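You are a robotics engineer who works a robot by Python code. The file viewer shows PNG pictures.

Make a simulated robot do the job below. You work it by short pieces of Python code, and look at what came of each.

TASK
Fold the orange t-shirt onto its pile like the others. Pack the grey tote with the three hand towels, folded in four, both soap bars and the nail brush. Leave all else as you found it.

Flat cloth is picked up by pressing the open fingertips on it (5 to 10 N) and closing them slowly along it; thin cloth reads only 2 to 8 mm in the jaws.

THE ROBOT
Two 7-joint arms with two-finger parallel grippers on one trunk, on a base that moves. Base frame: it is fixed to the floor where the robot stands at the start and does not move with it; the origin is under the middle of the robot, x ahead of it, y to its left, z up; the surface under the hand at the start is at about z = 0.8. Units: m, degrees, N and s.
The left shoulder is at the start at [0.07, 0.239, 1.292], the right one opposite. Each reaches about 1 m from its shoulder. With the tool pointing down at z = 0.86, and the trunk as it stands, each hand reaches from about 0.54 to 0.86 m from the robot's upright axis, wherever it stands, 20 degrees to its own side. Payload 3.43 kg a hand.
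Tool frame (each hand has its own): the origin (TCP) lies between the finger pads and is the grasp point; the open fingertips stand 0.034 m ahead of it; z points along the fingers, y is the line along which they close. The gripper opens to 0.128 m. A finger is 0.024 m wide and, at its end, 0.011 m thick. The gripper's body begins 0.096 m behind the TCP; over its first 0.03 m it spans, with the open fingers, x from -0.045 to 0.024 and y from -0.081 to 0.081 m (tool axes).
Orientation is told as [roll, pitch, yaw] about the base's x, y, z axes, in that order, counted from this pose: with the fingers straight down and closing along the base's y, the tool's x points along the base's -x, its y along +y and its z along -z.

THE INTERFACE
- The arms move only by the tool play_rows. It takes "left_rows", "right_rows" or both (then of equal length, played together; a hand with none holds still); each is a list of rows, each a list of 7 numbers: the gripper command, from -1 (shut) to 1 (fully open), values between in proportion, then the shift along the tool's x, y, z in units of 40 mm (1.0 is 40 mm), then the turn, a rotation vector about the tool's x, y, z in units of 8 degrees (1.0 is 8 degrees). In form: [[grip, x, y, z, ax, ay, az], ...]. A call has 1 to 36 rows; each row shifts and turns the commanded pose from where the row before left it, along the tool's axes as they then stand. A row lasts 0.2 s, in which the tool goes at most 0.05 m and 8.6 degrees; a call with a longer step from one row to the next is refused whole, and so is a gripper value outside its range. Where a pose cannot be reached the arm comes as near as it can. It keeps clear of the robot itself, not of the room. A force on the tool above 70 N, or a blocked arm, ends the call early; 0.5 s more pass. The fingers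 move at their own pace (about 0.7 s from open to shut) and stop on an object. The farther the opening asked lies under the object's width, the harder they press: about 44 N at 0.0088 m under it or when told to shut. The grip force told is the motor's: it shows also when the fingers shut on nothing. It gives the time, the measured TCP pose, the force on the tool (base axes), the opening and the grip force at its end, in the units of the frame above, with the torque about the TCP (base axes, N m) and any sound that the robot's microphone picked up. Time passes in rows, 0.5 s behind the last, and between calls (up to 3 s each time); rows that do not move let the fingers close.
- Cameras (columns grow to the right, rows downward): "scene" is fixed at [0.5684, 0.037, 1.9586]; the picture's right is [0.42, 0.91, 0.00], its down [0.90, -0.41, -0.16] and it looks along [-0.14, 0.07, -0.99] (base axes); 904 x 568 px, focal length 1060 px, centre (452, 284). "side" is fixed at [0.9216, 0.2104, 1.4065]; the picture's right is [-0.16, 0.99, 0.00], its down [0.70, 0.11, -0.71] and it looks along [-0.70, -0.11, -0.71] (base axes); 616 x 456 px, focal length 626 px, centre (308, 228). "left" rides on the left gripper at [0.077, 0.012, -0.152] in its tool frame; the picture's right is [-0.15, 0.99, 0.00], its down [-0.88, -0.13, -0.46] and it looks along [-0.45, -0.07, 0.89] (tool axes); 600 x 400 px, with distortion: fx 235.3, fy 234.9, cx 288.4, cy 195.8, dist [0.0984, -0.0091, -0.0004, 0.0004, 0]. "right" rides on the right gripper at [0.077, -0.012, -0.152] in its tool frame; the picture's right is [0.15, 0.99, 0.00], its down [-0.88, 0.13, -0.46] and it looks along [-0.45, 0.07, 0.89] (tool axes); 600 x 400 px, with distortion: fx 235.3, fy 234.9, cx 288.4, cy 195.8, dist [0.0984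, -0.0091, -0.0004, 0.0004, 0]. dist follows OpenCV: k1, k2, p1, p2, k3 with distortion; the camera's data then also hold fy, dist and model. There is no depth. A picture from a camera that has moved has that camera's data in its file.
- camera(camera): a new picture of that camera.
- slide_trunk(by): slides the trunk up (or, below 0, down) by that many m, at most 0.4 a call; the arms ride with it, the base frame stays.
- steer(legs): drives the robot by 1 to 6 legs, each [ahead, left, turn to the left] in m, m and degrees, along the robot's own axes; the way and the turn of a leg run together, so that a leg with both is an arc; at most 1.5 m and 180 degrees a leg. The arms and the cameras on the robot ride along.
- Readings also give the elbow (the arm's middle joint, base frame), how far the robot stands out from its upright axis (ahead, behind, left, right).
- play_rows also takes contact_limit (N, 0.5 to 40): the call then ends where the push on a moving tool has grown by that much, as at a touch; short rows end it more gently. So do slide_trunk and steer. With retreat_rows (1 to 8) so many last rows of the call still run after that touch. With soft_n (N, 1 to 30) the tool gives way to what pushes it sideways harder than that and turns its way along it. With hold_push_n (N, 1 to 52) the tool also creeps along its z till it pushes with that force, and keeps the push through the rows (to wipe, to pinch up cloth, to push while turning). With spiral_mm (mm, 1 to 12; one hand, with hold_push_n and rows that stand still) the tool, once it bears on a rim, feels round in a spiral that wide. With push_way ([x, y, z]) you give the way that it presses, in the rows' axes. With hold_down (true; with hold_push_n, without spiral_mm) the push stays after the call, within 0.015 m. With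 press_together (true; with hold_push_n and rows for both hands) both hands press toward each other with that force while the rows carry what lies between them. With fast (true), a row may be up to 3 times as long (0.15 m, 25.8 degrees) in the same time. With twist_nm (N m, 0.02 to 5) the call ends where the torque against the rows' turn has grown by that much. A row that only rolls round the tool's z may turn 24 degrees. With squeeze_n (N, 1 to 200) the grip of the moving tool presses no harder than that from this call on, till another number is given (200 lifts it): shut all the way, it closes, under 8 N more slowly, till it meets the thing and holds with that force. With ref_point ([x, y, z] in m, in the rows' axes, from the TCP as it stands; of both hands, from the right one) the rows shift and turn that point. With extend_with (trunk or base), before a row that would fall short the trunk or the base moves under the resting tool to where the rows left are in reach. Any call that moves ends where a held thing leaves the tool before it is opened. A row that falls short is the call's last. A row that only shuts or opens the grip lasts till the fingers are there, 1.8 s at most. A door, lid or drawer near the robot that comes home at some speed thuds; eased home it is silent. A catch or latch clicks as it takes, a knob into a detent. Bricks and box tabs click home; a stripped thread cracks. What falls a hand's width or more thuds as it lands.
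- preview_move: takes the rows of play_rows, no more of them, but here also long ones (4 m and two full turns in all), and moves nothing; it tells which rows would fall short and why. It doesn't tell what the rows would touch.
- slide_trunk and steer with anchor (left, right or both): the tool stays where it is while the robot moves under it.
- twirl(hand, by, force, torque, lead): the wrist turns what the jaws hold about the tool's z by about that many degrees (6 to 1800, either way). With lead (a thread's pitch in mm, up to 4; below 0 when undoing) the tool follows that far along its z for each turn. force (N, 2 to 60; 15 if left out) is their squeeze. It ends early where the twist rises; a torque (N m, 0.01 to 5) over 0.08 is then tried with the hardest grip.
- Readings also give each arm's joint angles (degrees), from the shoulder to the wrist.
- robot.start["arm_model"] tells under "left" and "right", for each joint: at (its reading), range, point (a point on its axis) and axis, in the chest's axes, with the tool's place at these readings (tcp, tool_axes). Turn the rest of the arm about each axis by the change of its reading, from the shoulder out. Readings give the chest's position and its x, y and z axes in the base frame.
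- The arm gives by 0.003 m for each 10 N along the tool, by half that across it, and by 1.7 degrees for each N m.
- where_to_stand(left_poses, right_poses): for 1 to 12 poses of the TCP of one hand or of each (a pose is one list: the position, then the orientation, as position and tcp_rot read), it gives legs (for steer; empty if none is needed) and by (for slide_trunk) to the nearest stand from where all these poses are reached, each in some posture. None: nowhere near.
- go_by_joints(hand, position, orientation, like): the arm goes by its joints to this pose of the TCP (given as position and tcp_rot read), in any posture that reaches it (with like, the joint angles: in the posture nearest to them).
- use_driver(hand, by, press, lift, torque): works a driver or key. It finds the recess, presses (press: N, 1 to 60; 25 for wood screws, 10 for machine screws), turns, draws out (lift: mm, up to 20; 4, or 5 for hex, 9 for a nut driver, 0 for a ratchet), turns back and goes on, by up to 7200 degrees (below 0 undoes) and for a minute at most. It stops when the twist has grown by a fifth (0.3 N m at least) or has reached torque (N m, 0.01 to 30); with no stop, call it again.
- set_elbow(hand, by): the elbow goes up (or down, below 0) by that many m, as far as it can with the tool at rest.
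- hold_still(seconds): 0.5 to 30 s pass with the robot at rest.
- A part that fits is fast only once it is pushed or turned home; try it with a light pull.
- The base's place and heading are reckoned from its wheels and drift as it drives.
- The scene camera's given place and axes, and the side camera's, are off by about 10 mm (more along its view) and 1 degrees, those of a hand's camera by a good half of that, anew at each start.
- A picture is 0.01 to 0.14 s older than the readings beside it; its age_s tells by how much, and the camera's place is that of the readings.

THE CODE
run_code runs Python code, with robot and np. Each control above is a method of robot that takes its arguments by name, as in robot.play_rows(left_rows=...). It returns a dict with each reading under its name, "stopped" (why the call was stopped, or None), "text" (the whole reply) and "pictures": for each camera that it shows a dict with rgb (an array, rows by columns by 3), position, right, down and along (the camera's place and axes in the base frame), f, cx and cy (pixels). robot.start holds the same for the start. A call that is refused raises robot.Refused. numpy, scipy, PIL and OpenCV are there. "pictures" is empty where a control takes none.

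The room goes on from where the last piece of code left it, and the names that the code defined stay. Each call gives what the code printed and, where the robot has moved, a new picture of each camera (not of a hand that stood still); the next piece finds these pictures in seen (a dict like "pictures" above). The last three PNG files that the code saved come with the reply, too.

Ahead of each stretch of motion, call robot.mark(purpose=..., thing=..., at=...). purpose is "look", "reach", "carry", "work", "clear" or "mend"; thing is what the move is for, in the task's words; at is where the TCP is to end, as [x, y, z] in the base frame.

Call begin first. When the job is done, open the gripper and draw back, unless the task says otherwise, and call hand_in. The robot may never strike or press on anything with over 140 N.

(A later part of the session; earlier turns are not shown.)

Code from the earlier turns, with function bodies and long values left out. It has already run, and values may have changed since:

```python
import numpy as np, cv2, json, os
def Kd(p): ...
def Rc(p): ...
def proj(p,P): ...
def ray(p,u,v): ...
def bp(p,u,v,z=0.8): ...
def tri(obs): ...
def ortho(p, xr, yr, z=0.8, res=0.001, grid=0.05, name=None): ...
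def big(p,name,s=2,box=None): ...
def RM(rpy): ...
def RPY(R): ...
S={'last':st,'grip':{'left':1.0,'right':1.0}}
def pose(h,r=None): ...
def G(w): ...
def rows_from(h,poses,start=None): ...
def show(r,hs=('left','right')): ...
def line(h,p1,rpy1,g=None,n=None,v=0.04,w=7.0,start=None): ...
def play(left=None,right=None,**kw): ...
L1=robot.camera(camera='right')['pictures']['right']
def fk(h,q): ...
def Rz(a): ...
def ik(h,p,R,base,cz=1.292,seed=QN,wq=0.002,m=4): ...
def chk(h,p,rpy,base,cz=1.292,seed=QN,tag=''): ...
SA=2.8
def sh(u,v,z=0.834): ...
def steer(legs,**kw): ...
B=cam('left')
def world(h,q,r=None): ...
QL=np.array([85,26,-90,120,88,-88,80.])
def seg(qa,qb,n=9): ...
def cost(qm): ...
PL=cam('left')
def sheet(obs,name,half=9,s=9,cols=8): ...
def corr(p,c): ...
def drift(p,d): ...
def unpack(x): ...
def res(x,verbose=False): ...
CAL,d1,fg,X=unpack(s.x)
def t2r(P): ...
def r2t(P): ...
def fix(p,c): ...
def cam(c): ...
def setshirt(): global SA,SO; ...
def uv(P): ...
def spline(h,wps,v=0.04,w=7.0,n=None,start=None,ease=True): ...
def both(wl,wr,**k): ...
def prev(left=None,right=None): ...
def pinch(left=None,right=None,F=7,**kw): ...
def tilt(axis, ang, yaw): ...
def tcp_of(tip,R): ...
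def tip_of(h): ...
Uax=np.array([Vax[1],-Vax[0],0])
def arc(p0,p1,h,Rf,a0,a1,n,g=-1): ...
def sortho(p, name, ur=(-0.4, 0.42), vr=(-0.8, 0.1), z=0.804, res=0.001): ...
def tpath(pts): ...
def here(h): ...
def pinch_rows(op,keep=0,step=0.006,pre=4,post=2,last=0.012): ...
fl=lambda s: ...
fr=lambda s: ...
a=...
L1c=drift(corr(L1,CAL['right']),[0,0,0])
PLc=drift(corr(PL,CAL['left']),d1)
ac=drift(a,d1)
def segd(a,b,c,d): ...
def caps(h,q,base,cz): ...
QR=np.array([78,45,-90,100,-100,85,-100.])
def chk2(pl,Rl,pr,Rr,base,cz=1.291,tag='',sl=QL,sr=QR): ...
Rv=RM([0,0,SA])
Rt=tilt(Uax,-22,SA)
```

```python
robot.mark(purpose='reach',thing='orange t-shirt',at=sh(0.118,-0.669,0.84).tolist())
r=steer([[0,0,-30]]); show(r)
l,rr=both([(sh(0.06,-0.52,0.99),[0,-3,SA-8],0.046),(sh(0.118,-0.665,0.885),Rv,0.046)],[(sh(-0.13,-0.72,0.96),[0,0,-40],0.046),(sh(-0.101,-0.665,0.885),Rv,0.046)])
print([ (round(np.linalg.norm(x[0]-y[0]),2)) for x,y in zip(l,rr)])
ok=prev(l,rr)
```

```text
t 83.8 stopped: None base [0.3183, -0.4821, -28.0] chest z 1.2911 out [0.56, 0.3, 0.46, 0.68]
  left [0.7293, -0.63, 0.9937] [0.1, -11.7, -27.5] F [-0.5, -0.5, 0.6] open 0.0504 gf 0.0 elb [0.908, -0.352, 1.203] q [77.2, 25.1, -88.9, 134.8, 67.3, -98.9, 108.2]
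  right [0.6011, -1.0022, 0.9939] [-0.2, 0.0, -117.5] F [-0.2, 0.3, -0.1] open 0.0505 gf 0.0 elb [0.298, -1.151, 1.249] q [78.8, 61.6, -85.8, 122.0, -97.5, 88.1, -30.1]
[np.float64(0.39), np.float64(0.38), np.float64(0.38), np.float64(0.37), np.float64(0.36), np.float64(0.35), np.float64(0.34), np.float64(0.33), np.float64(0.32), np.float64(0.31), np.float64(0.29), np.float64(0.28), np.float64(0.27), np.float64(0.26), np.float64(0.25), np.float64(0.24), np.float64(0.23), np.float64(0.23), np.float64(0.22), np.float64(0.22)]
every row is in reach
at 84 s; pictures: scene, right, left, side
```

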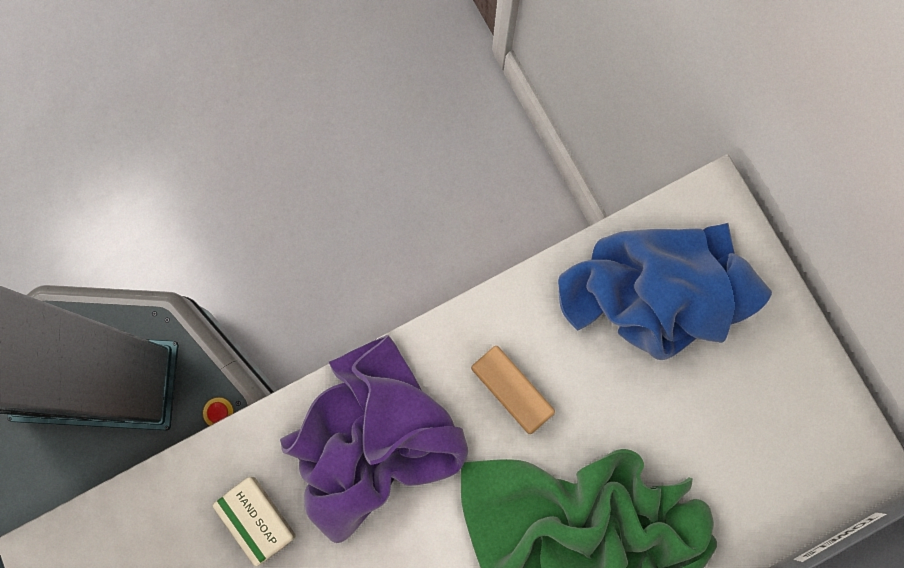

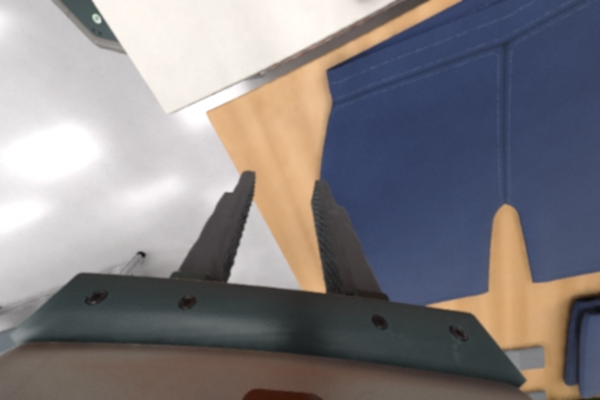

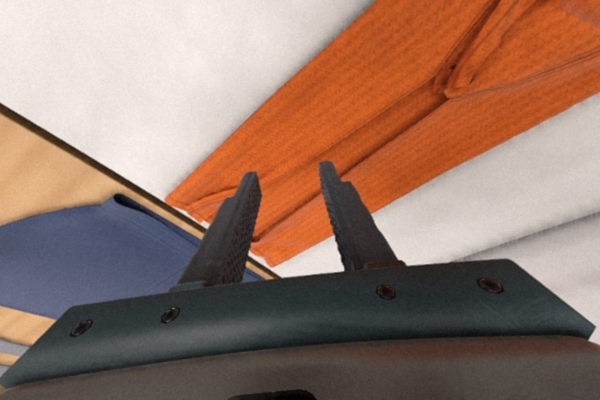

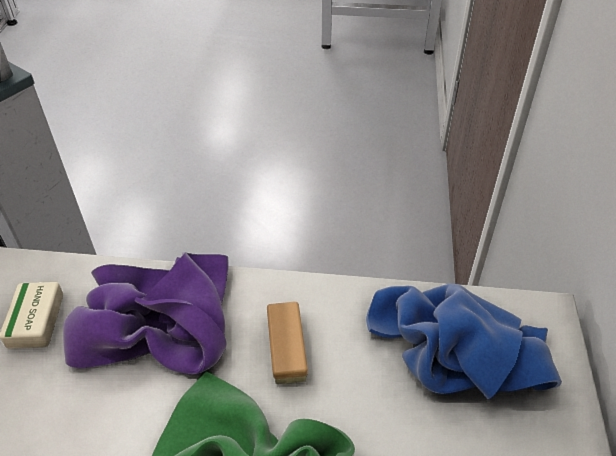

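```python
r=play(l,rr); show(r)
a=cam('left');b=cam('right')
sortho(a,'a.png',(-0.05,0.25),(-0.8,-0.5),res=0.0004,z=0.806); sortho(b,'b.png',(-0.25,0.05),(-0.8,-0.5),res=0.0004,z=0.806);
```

```text
t 89.1 stopped: None base [0.3183, -0.4821, -27.9] chest z 1.2918 out [0.79, 0.3, 0.31, 0.5]
  left [0.9654, -0.8246, 0.8851] [0.2, 0.0, 3.1] F [-0.4, -0.1, 0.4] open 0.0475 gf 0.0 elb [0.848, -0.506, 1.171] q [73.1, 2.6, -83.4, 50.5, 73.0, -83.7, 78.9]
  right [0.746, -0.8361, 0.8848] [-0.1, 0.3, 2.7] F [-0.2, 0.7, -0.1] open 0.0475 gf 0.1 elb [0.507, -1.066, 1.19] q [75.2, 30.3, -96.7, 106.2, -106.5, 80.6, -132.6]
at 89 s; pictures: scene, right, left, side, a.png, b.png
```

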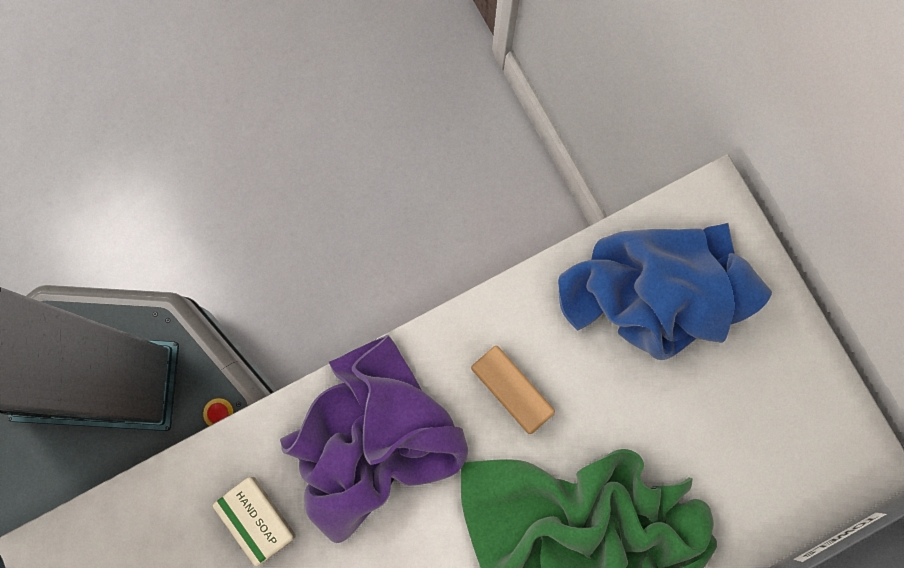

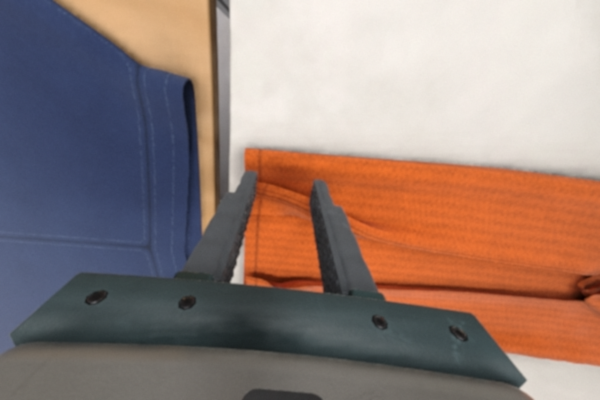

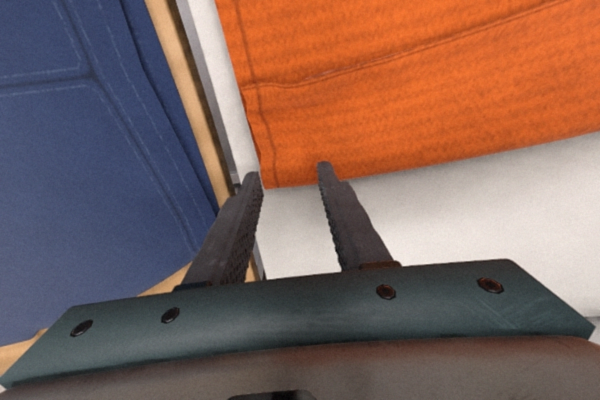

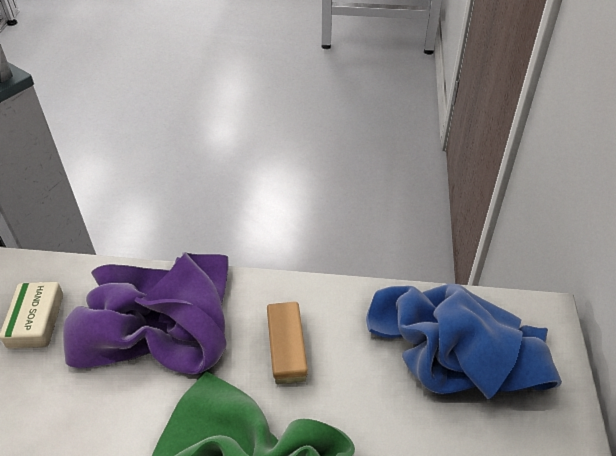

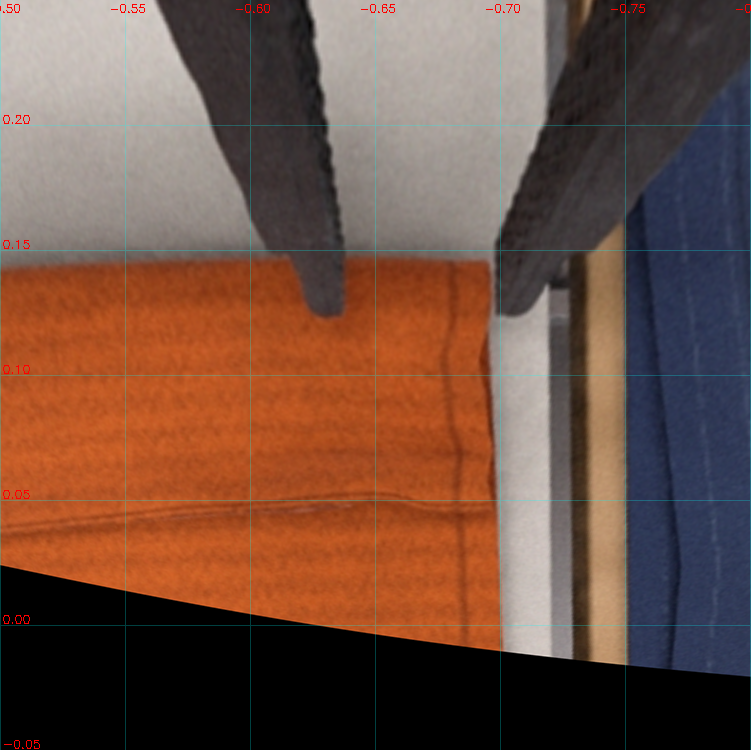

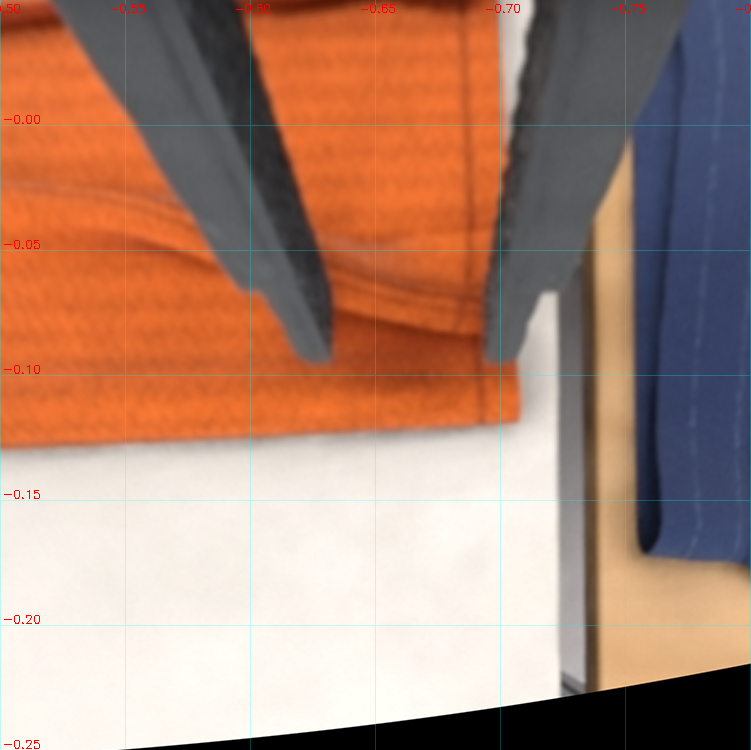

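```python
robot.mark(purpose='reach',thing='orange t-shirt',at=sh(0.118,-0.660,0.842).tolist())
r=play(line('left',sh(0.118,-0.660,0.842),[0,0,SA],n=3),line('right',sh(-0.102,-0.668,0.842),[0,0,SA],n=3)); show(r)
def pinch_rows(op,keep=0,step=0.006,pre=4,post=2):
    rows=[[G(op),0,0,0,0,0,0] for _ in range(pre)]; n=int(np.floor(op/step+1e-6))
    for k in range(1,n+1): rows.append([G(op*(1-k/n)),0,keep*op/2/n/0.04,0,0,0,0])
    return rows+[[-1,0,0,0,0,0,0] for _ in range(post)]
robot.mark(purpose='work',thing='orange t-shirt',at=sh(0.118,-0.636,0.838).tolist())
r=pinch(pinch_rows(0.048,1,pre=5),pinch_rows(0.048,1,pre=5),F=8); show(r)
big(cam('left'),'a.png',4,(170,60,420,260)); big(cam('right'),'b.png',4,(170,60,420,260))
```

```text
t 90.3 stopped: None base [0.3184, -0.4821, -27.9] chest z 1.2906 out [0.78, 0.3, 0.3, 0.5]
  left [0.9638, -0.8203, 0.8421] [-0.3, -0.2, 2.6] F [-0.1, -0.6, 0.6] open 0.0444 gf 0.6 elb [0.841, -0.507, 1.151] q [70.7, 2.1, -85.7, 48.0, 72.8, -79.2, 77.3]
  right [0.7448, -0.839, 0.8422] [0.3, -0.3, 3.3] F [0.0, 0.2, 1.5] open 0.0463 gf 0.1 elb [0.502, -1.062, 1.166] q [71.8, 30.2, -98.2, 103.5, -110.0, 76.9, -134.5]
t 93.5 stopped: None base [0.3184, -0.4822, -27.9] chest z 1.2907 out [0.77, 0.3, 0.33, 0.48]
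  left [0.9623, -0.7987, 0.8385] [-0.7, -0.3, 2.8] F [-0.3, -2.7, 8.3] open 0.0069 gf 7.9 elb [0.854, -0.479, 1.144] q [69.7, 6.2, -85.4, 54.5, 71.8, -79.3, 79.8]
  right [0.7441, -0.8158, 0.8392] [-0.3, -0.6, 3.1] F [0.4, -2.3, 8.2] open 0.0083 gf 7.6 elb [0.513, -1.051, 1.159] q [71.2, 27.9, -98.5, 104.4, -111.7, 77.7, -130.9]
at 94 s; pictures: scene, right, left, side, a.png, b.png
```

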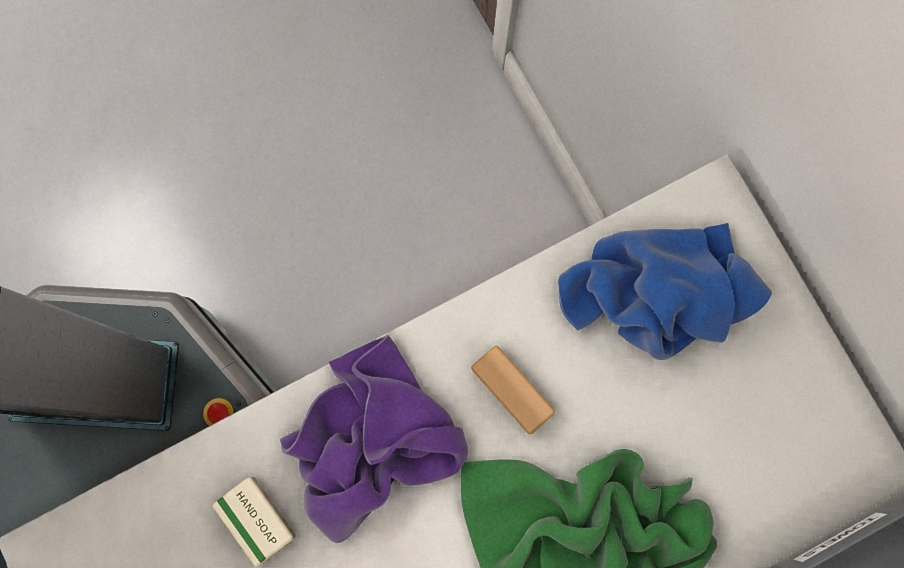

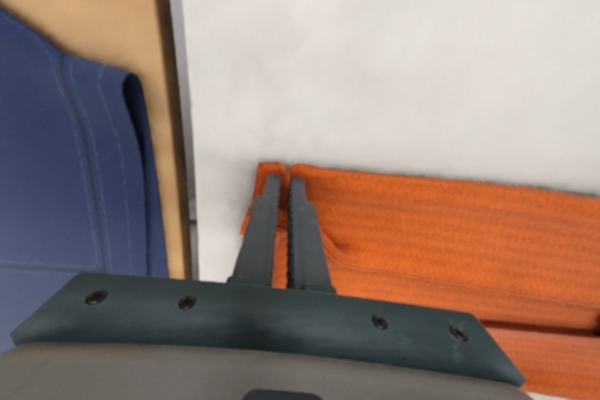

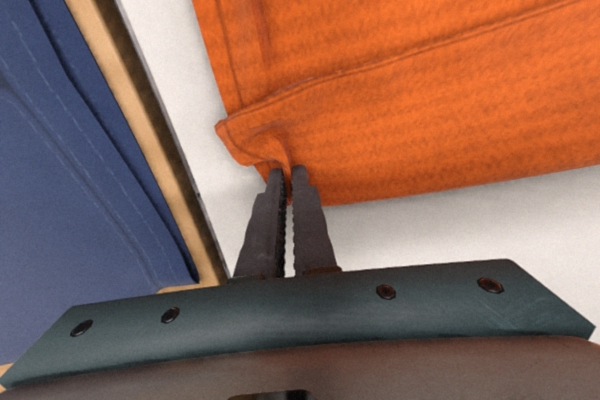

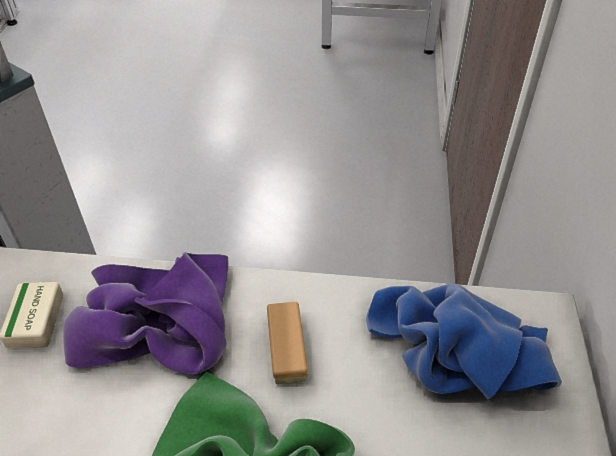

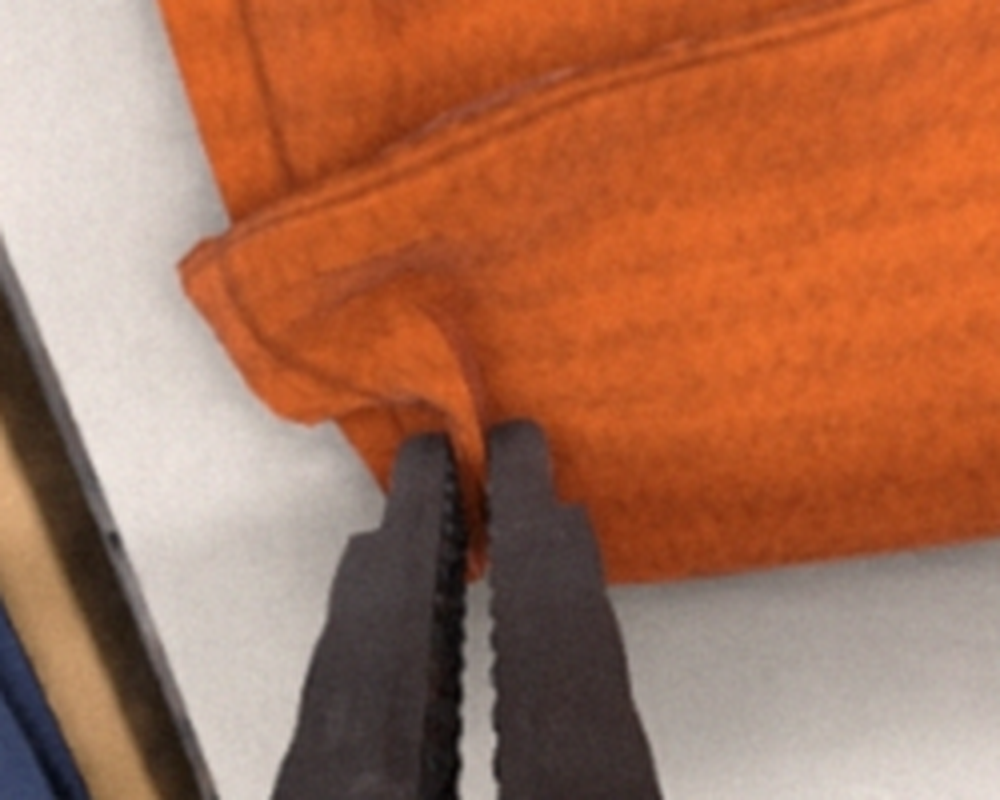

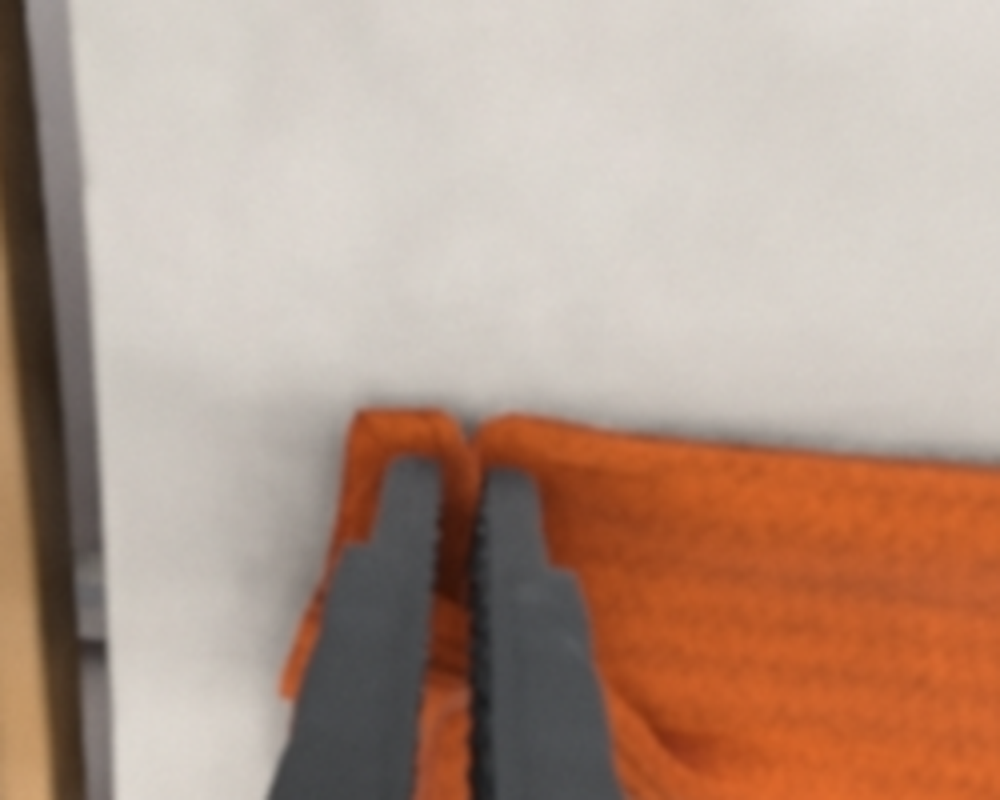

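```python
l0,r0=tip_of('left')+[0,0,0.002],tip_of('right')+[0,0,0.002]
l1,r1=sh(0.107,-0.090,0.832),sh(-0.113,-0.095,0.832)
ft=lambda s: tilt(Uax,-25*max(0,(s-0.4)/0.6),SA)
l,rr=arc(l0,l1,0.215,ft,0,90,13),arc(r0,r1,0.215,ft,0,90,13)
if prev(l,rr):
    robot.mark(purpose='work',thing='orange t-shirt',at=tcp_of(l1,ft(1)).tolist())
    r=play(l,rr); show(r)
```

```text
every row is in reach
t 97.6 stopped: None base [0.3183, -0.4821, -27.9] chest z 1.2913 out [0.63, 0.3, 0.62, 0.3]
  left [0.9455, -0.5208, 1.0659] [-3.6, 0.3, 2.7] F [-0.7, -0.1, -0.3] open 0.0067 gf 7.1 elb [0.898, -0.175, 1.247] q [79.8, 49.1, -73.8, 110.8, 86.7, -96.6, 91.1]
  right [0.7261, -0.5375, 1.0674] [-3.9, 0.5, 3.0] F [0.1, 0.2, -0.7] open 0.0078 gf 5.0 elb [0.676, -0.856, 1.29] q [89.6, -5.9, -87.5, 109.8, -89.7, 96.4, -95.3]
at 98 s; pictures: scene, right, left, side
```

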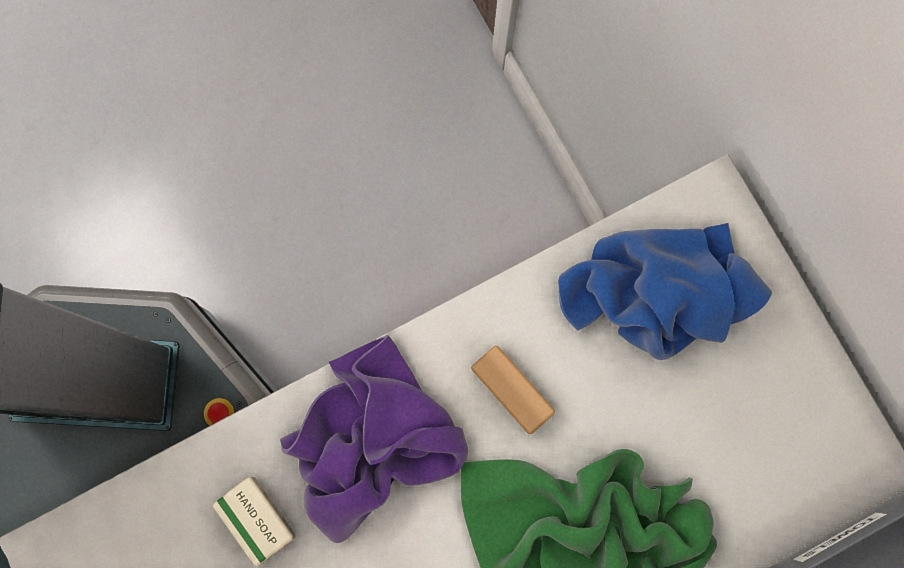

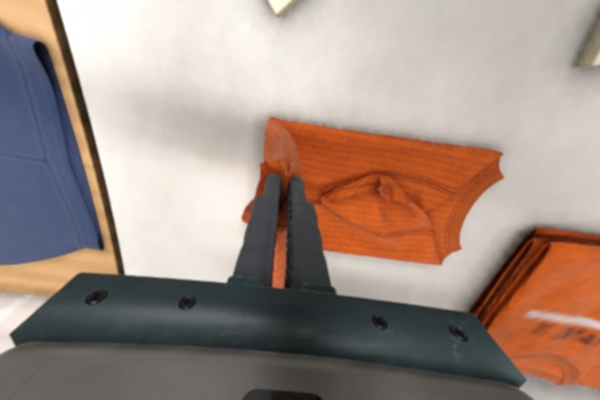

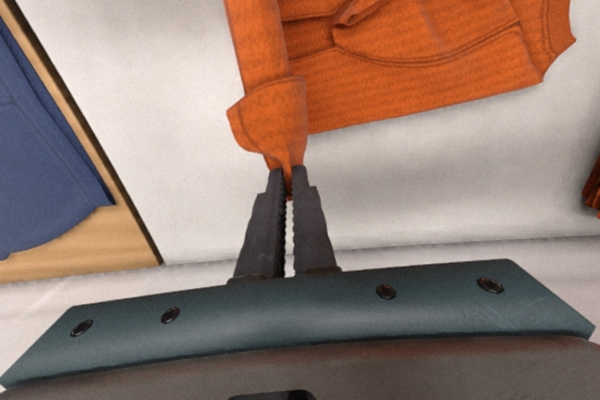

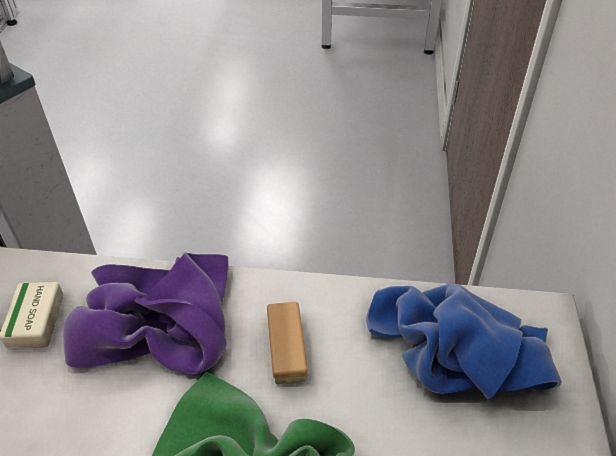

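```python
def leg_to(x,y,h):
    b=S['last']['robot x, y, heading']; dh=h-b[2]; a=np.radians(dh)
    d=Rz(-(b[2]+dh/2))@np.array([x-b[0],y-b[1],0]); k=1 if abs(a)<1e-4 else (a/2)/np.sin(a/2)
    return [float(d[0]*k),float(d[1]*k),float(dh)]
print(leg_to(0.285,-0.30,-10))
r=steer([leg_to(0.285,-0.30,-10)],anchor='both'); show(r)
a=cam('left');b=cam('right')
sortho(b,'b.png',(-0.35,0.3),(-0.5,0.2),res=0.0008,z=0.805);
```

```text
[-0.0910005283347189, 0.16207498281940314, 17.9]
t 102.0 stopped: None base [0.2856, -0.3073, -10.0] chest z 1.2909 out [0.74, 0.3, 0.3, 0.55]
  left [0.943, -0.5291, 1.0655] [-3.7, -0.1, 3.3] F [-0.2, -0.1, 0.1] open 0.0067 gf 7.9 elb [0.802, -0.203, 1.264] q [85.5, -2.1, -78.7, 61.3, 81.1, -94.0, 75.5]
  right [0.724, -0.5464, 1.0664] [-3.6, 0.5, 3.2] F [-0.4, 0.2, -0.3] open 0.0078 gf 5.4 elb [0.619, -0.851, 1.286] q [88.9, 38.2, -86.2, 126.4, -89.6, 96.7, -104.9]
at 102 s; pictures: scene, right, left, side, b.png
```

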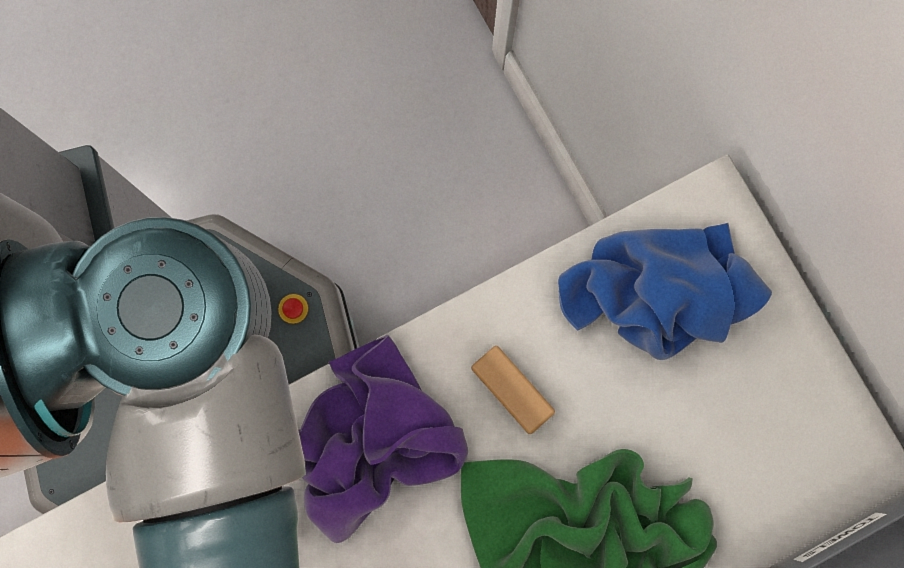

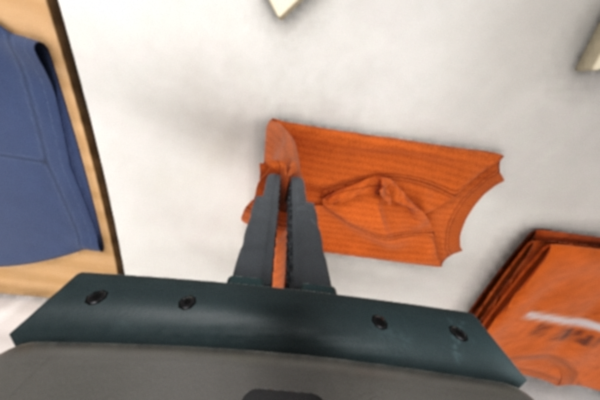

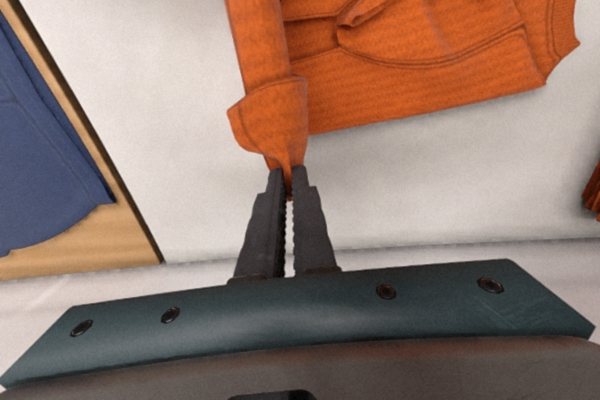

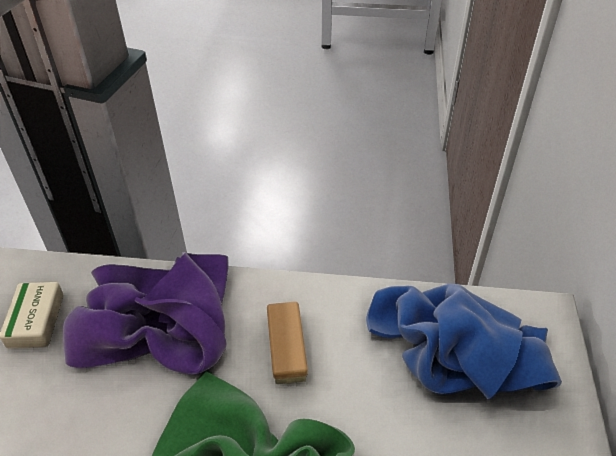

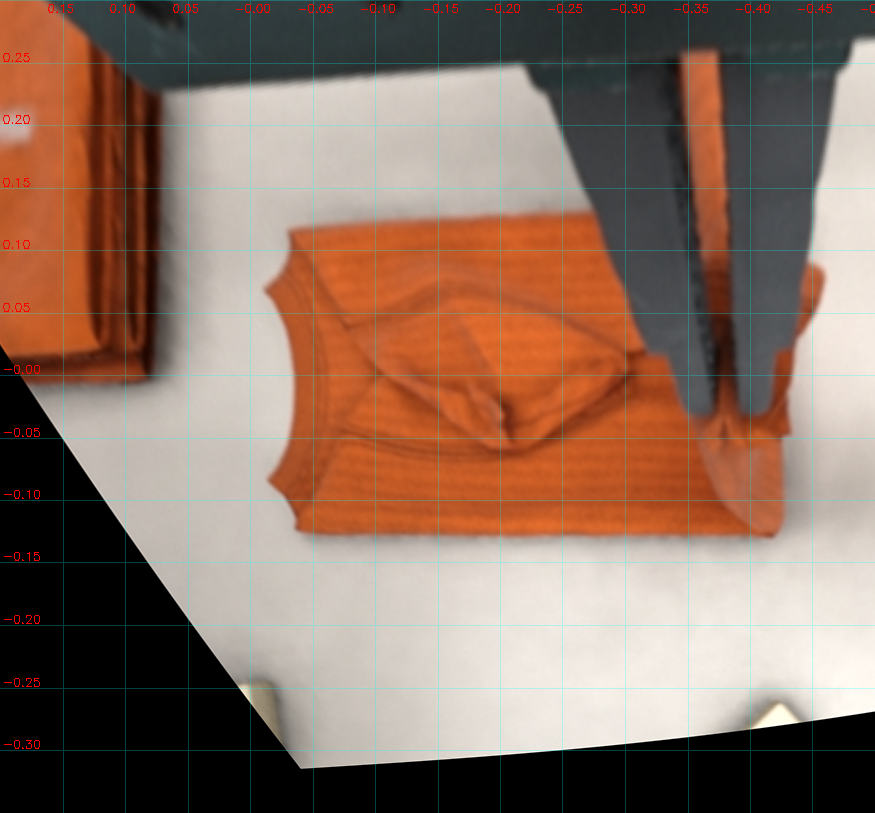

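```python
l1,r1=sh(0.105,-0.094,0.834),sh(-0.115,-0.099,0.834)
l,rr=arc(l0,l1,0.215,ft,90,180,14),arc(r0,r1,0.215,ft,90,180,14)
if prev(l,rr):
    r=play(l,rr); show(r)
    a=cam('left');b=cam('right')
    sortho(b,'b.png',(-0.2,0.2),(-0.45,0.1),res=0.0006,z=0.815); sortho(a,'a.png',(-0.1,0.25),(-0.45,0.1),res=0.0006,z=0.815);
```

```text
every row is in reach
t 106.8 stopped: None base [0.2856, -0.3074, -10.0] chest z 1.2902 out [0.66, 0.3, 0.59, 0.31]
  left [0.9231, -0.2402, 0.864] [-25.1, -0.2, 2.8] F [0.3, 0.2, 0.7] open 0.0064 gf 5.9 elb [0.719, 0.133, 1.115] q [56.8, 42.9, -72.5, 95.8, 77.8, -64.2, 59.4]
  right [0.7036, -0.2562, 0.8644] [-24.9, 0.0, 2.8] F [0.2, -0.2, 0.8] open 0.0049 gf 43.1 elb [0.719, -0.477, 1.191] q [77.4, -15.9, -111.7, 89.9, -99.8, 96.8, -82.8]
at 107 s; pictures: scene, right, left, side, b.png, a.png
```

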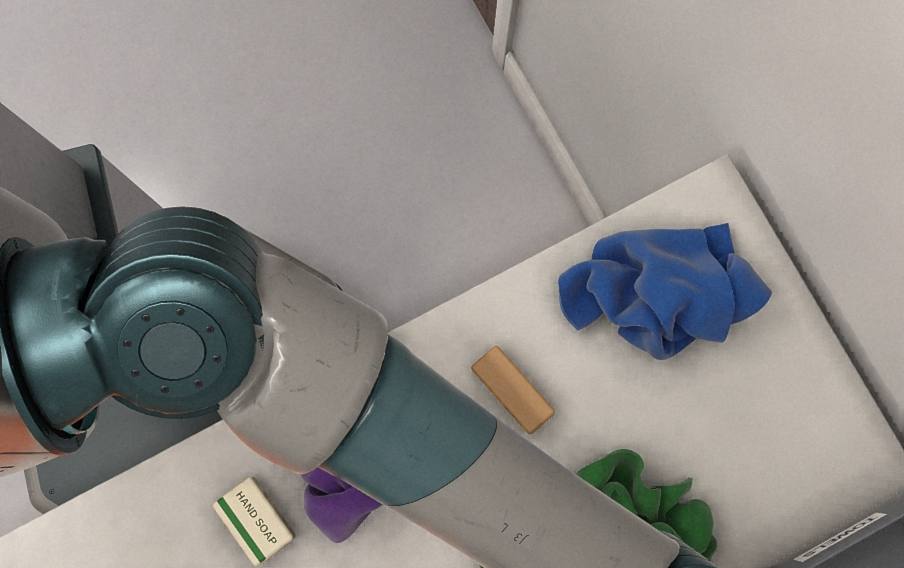

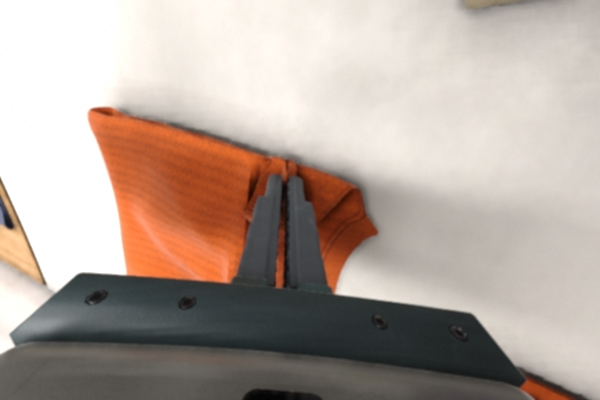

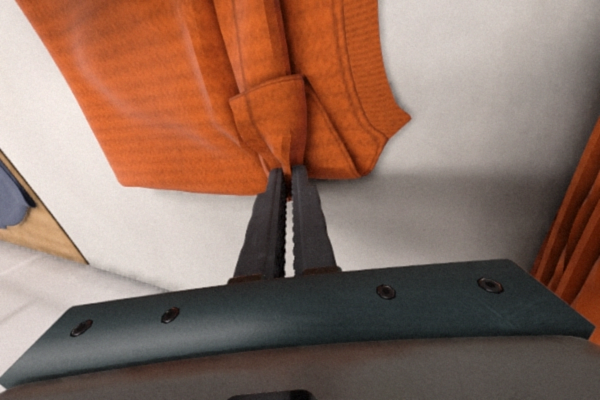

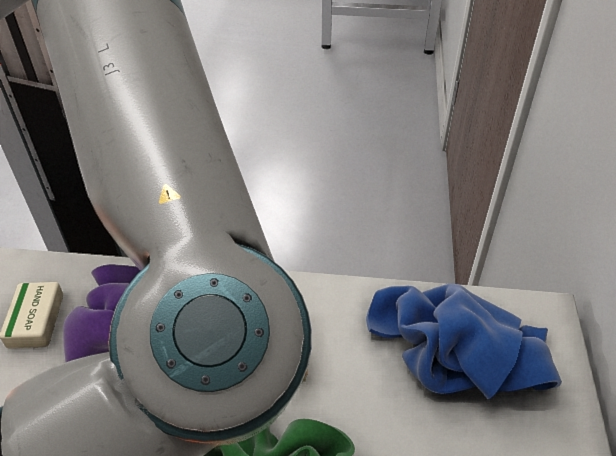

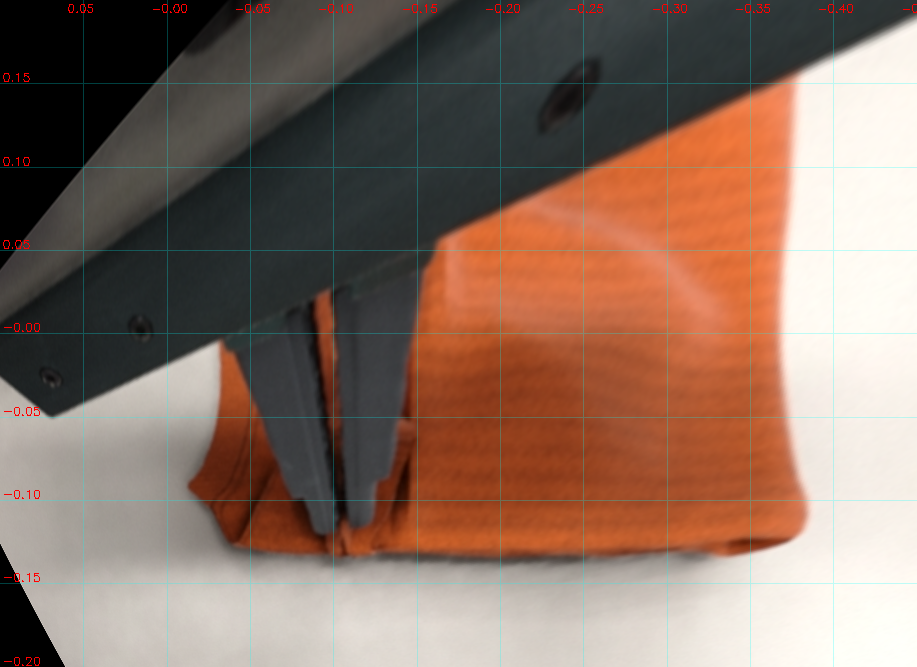

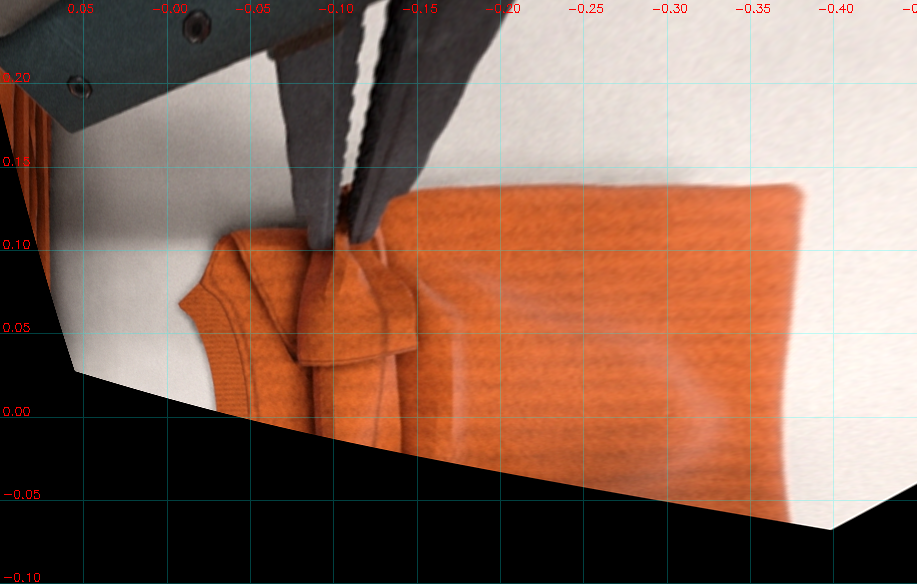

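```python
Ra=tilt(Uax,-22,SA); Rb=tilt(Uax,-4,SA)
def rel(u,dv):
    return [(sh(u,-0.066+dv,0.832),Ra,0,3),(sh(u,-0.064+dv,0.832),Ra,0.026,2),(sh(u,-0.035+dv,0.826),tilt(Uax,-13,SA),0.026,2),(sh(u,-0.012+dv,0.826),Rb,0.026,2),(sh(u,-0.03+dv,0.89),Rv,0.05,3),(sh(u,-0.13+dv,0.94),Rv,0.056,4),(sh(u,-0.30+dv,0.92),Rv,0.056,5)]
l=tpath([here('left')]+rel(0.102,0)); rr=tpath([here('right')]+rel(-0.113,-0.004))
if prev(l,rr):
    r=play(l[:3],rr[:3])
    robot.mark(purpose='clear',thing='orange t-shirt',at=l[-1][0].tolist())
    r=play(l[3:],rr[3:]); show(r)
    a=cam('left');b=cam('right')
    sortho(b,'b.png',(-0.2,0.2),(-0.45,0.1),res=0.0006,z=0.815); sortho(a,'a.png',(-0.1,0.25),(-0.45,0.1),res=0.0006,z=0.815);
```

```text
every row is in reach
t 112.8 stopped: None base [0.2856, -0.3074, -10.0] chest z 1.2899 out [0.72, 0.3, 0.32, 0.5]
  left [0.9306, -0.4624, 0.9535] [0.1, 0.1, 3.2] F [0.1, -0.3, 0.0] open 0.0566 gf 0.0 elb [0.803, -0.146, 1.187] q [75.3, 5.4, -80.6, 71.1, 73.4, -92.6, 77.3]
  right [0.7158, -0.4779, 0.953] [0.2, 0.1, 3.2] F [-0.5, 0.1, -0.2] open 0.0559 gf 0.0 elb [0.654, -0.806, 1.244] q [84.0, 30.4, -100.2, 124.6, -102.0, 82.0, -97.5]
at 113 s; pictures: scene, right, left, side, b.png, a.png
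```

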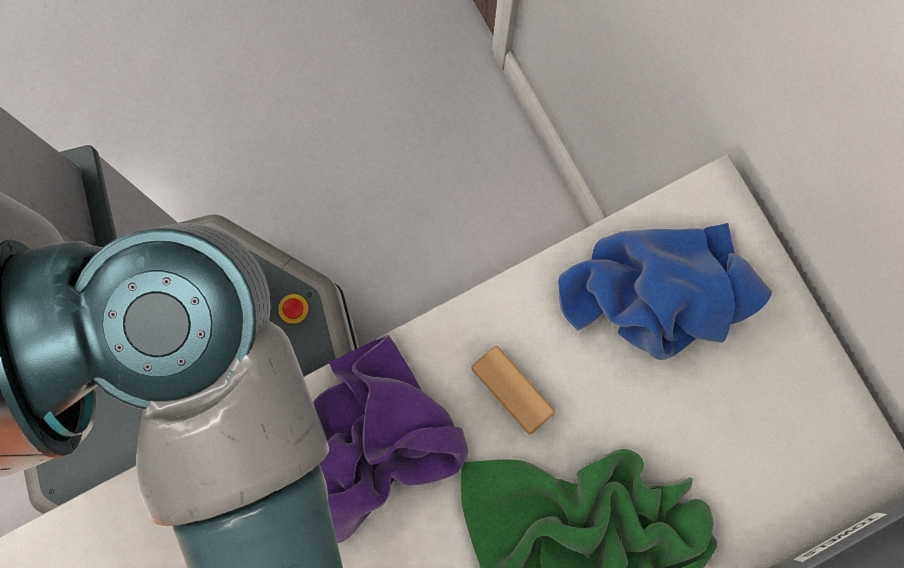

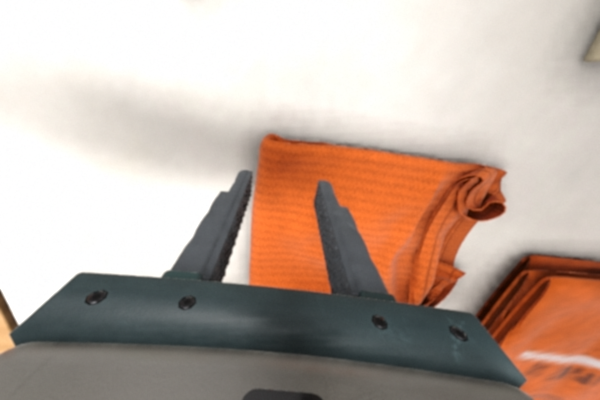

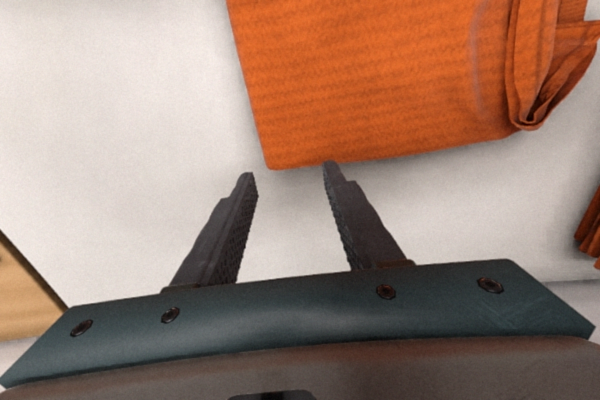

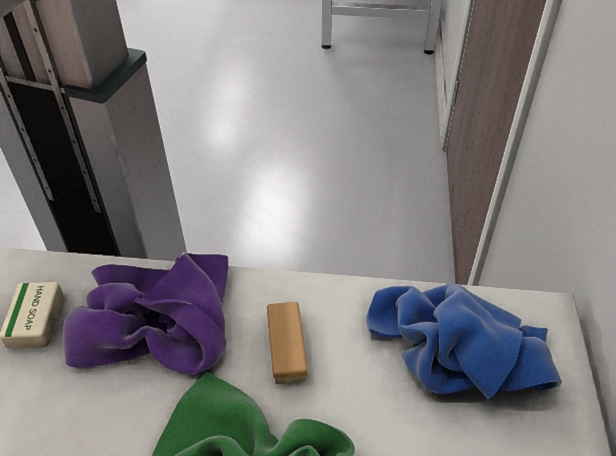

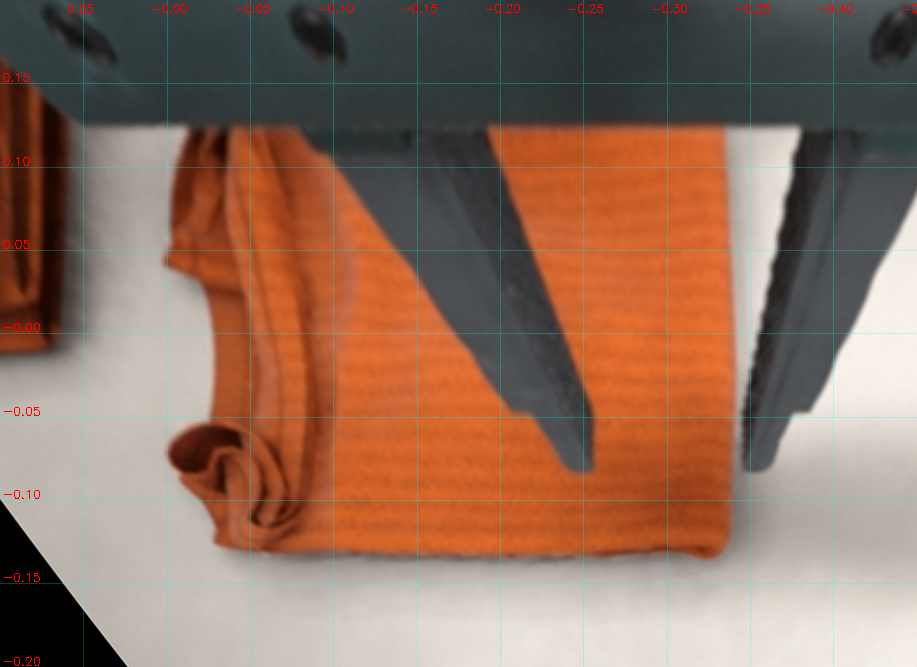

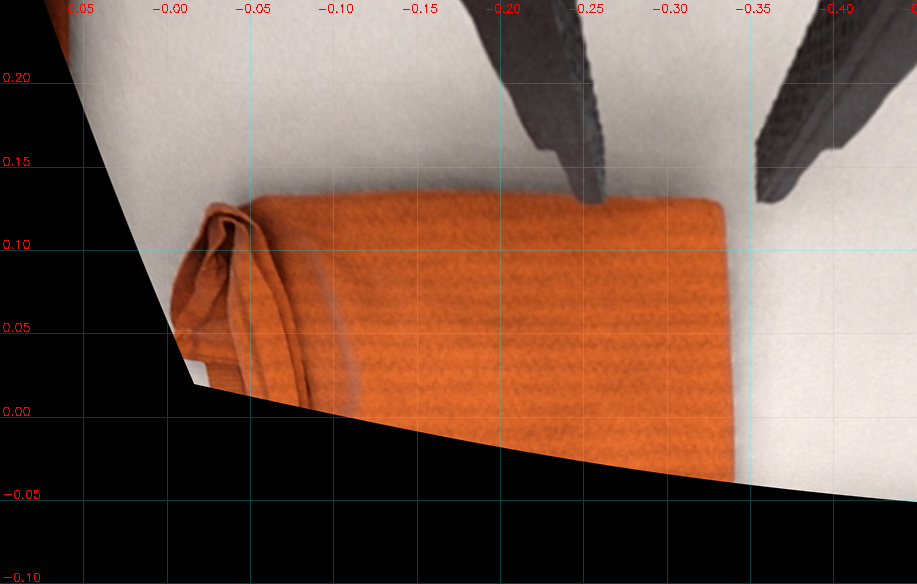

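```python
pl=sh(0.100,-0.313,0.850); pr=sh(-0.103,-0.315,0.850)
robot.mark(purpose='reach',thing='orange t-shirt',at=pl.tolist())
l,rr=both([(pl,Rv,0.057)],[(pr,Rv,0.057)],v=0.025)
r=play(l,rr); show(r)
robot.mark(purpose='work',thing='orange t-shirt',at=sh(0.1,-0.317,0.842).tolist())
r=pinch(pinch_rows(0.057,-0.25,step=0.008,pre=4),pinch_rows(0.057,-0.25,step=0.008,pre=4),F=5); show(r)
big(cam('left'),'a.png',4,(170,60,420,260)); big(cam('right'),'b.png',4,(170,60,420,260))
```

```text
t 115.0 stopped: None base [0.2856, -0.3074, -10.0] chest z 1.2907 out [0.72, 0.3, 0.3, 0.5]
  left [0.9292, -0.474, 0.8498] [0.1, -0.1, 2.7] F [0.1, -0.3, 1.8] open 0.0566 gf 0.0 elb [0.782, -0.169, 1.136] q [68.4, 1.9, -84.6, 62.1, 68.4, -83.9, 73.0]
  right [0.7267, -0.4851, 0.8506] [0.0, -0.1, 2.7] F [-0.8, 0.1, 0.5] open 0.0559 gf 0.0 elb [0.644, -0.8, 1.181] q [74.7, 29.6, -105.1, 116.4, -112.9, 76.4, -101.1]
t 119.2 stopped: None base [0.2856, -0.3074, -10.0] chest z 1.2907 out [0.72, 0.3, 0.3, 0.51]
  left [0.9293, -0.4803, 0.8444] [0.0, 0.1, 2.7] F [-0.5, 0.3, 4.7] open 0.0067 gf 30.2 elb [0.779, -0.178, 1.133] q [68.0, 0.7, -84.4, 59.9, 68.2, -83.3, 71.9]
  right [0.7277, -0.4918, 0.8436] [0.4, -0.2, 2.6] F [0.5, 2.0, 4.7] open 0.008 gf 32.9 elb [0.639, -0.805, 1.177] q [74.1, 30.6, -105.3, 115.8, -113.5, 75.3, -102.3]
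at 120 s; pictures: scene, right, left, side, a.png, b.png
```

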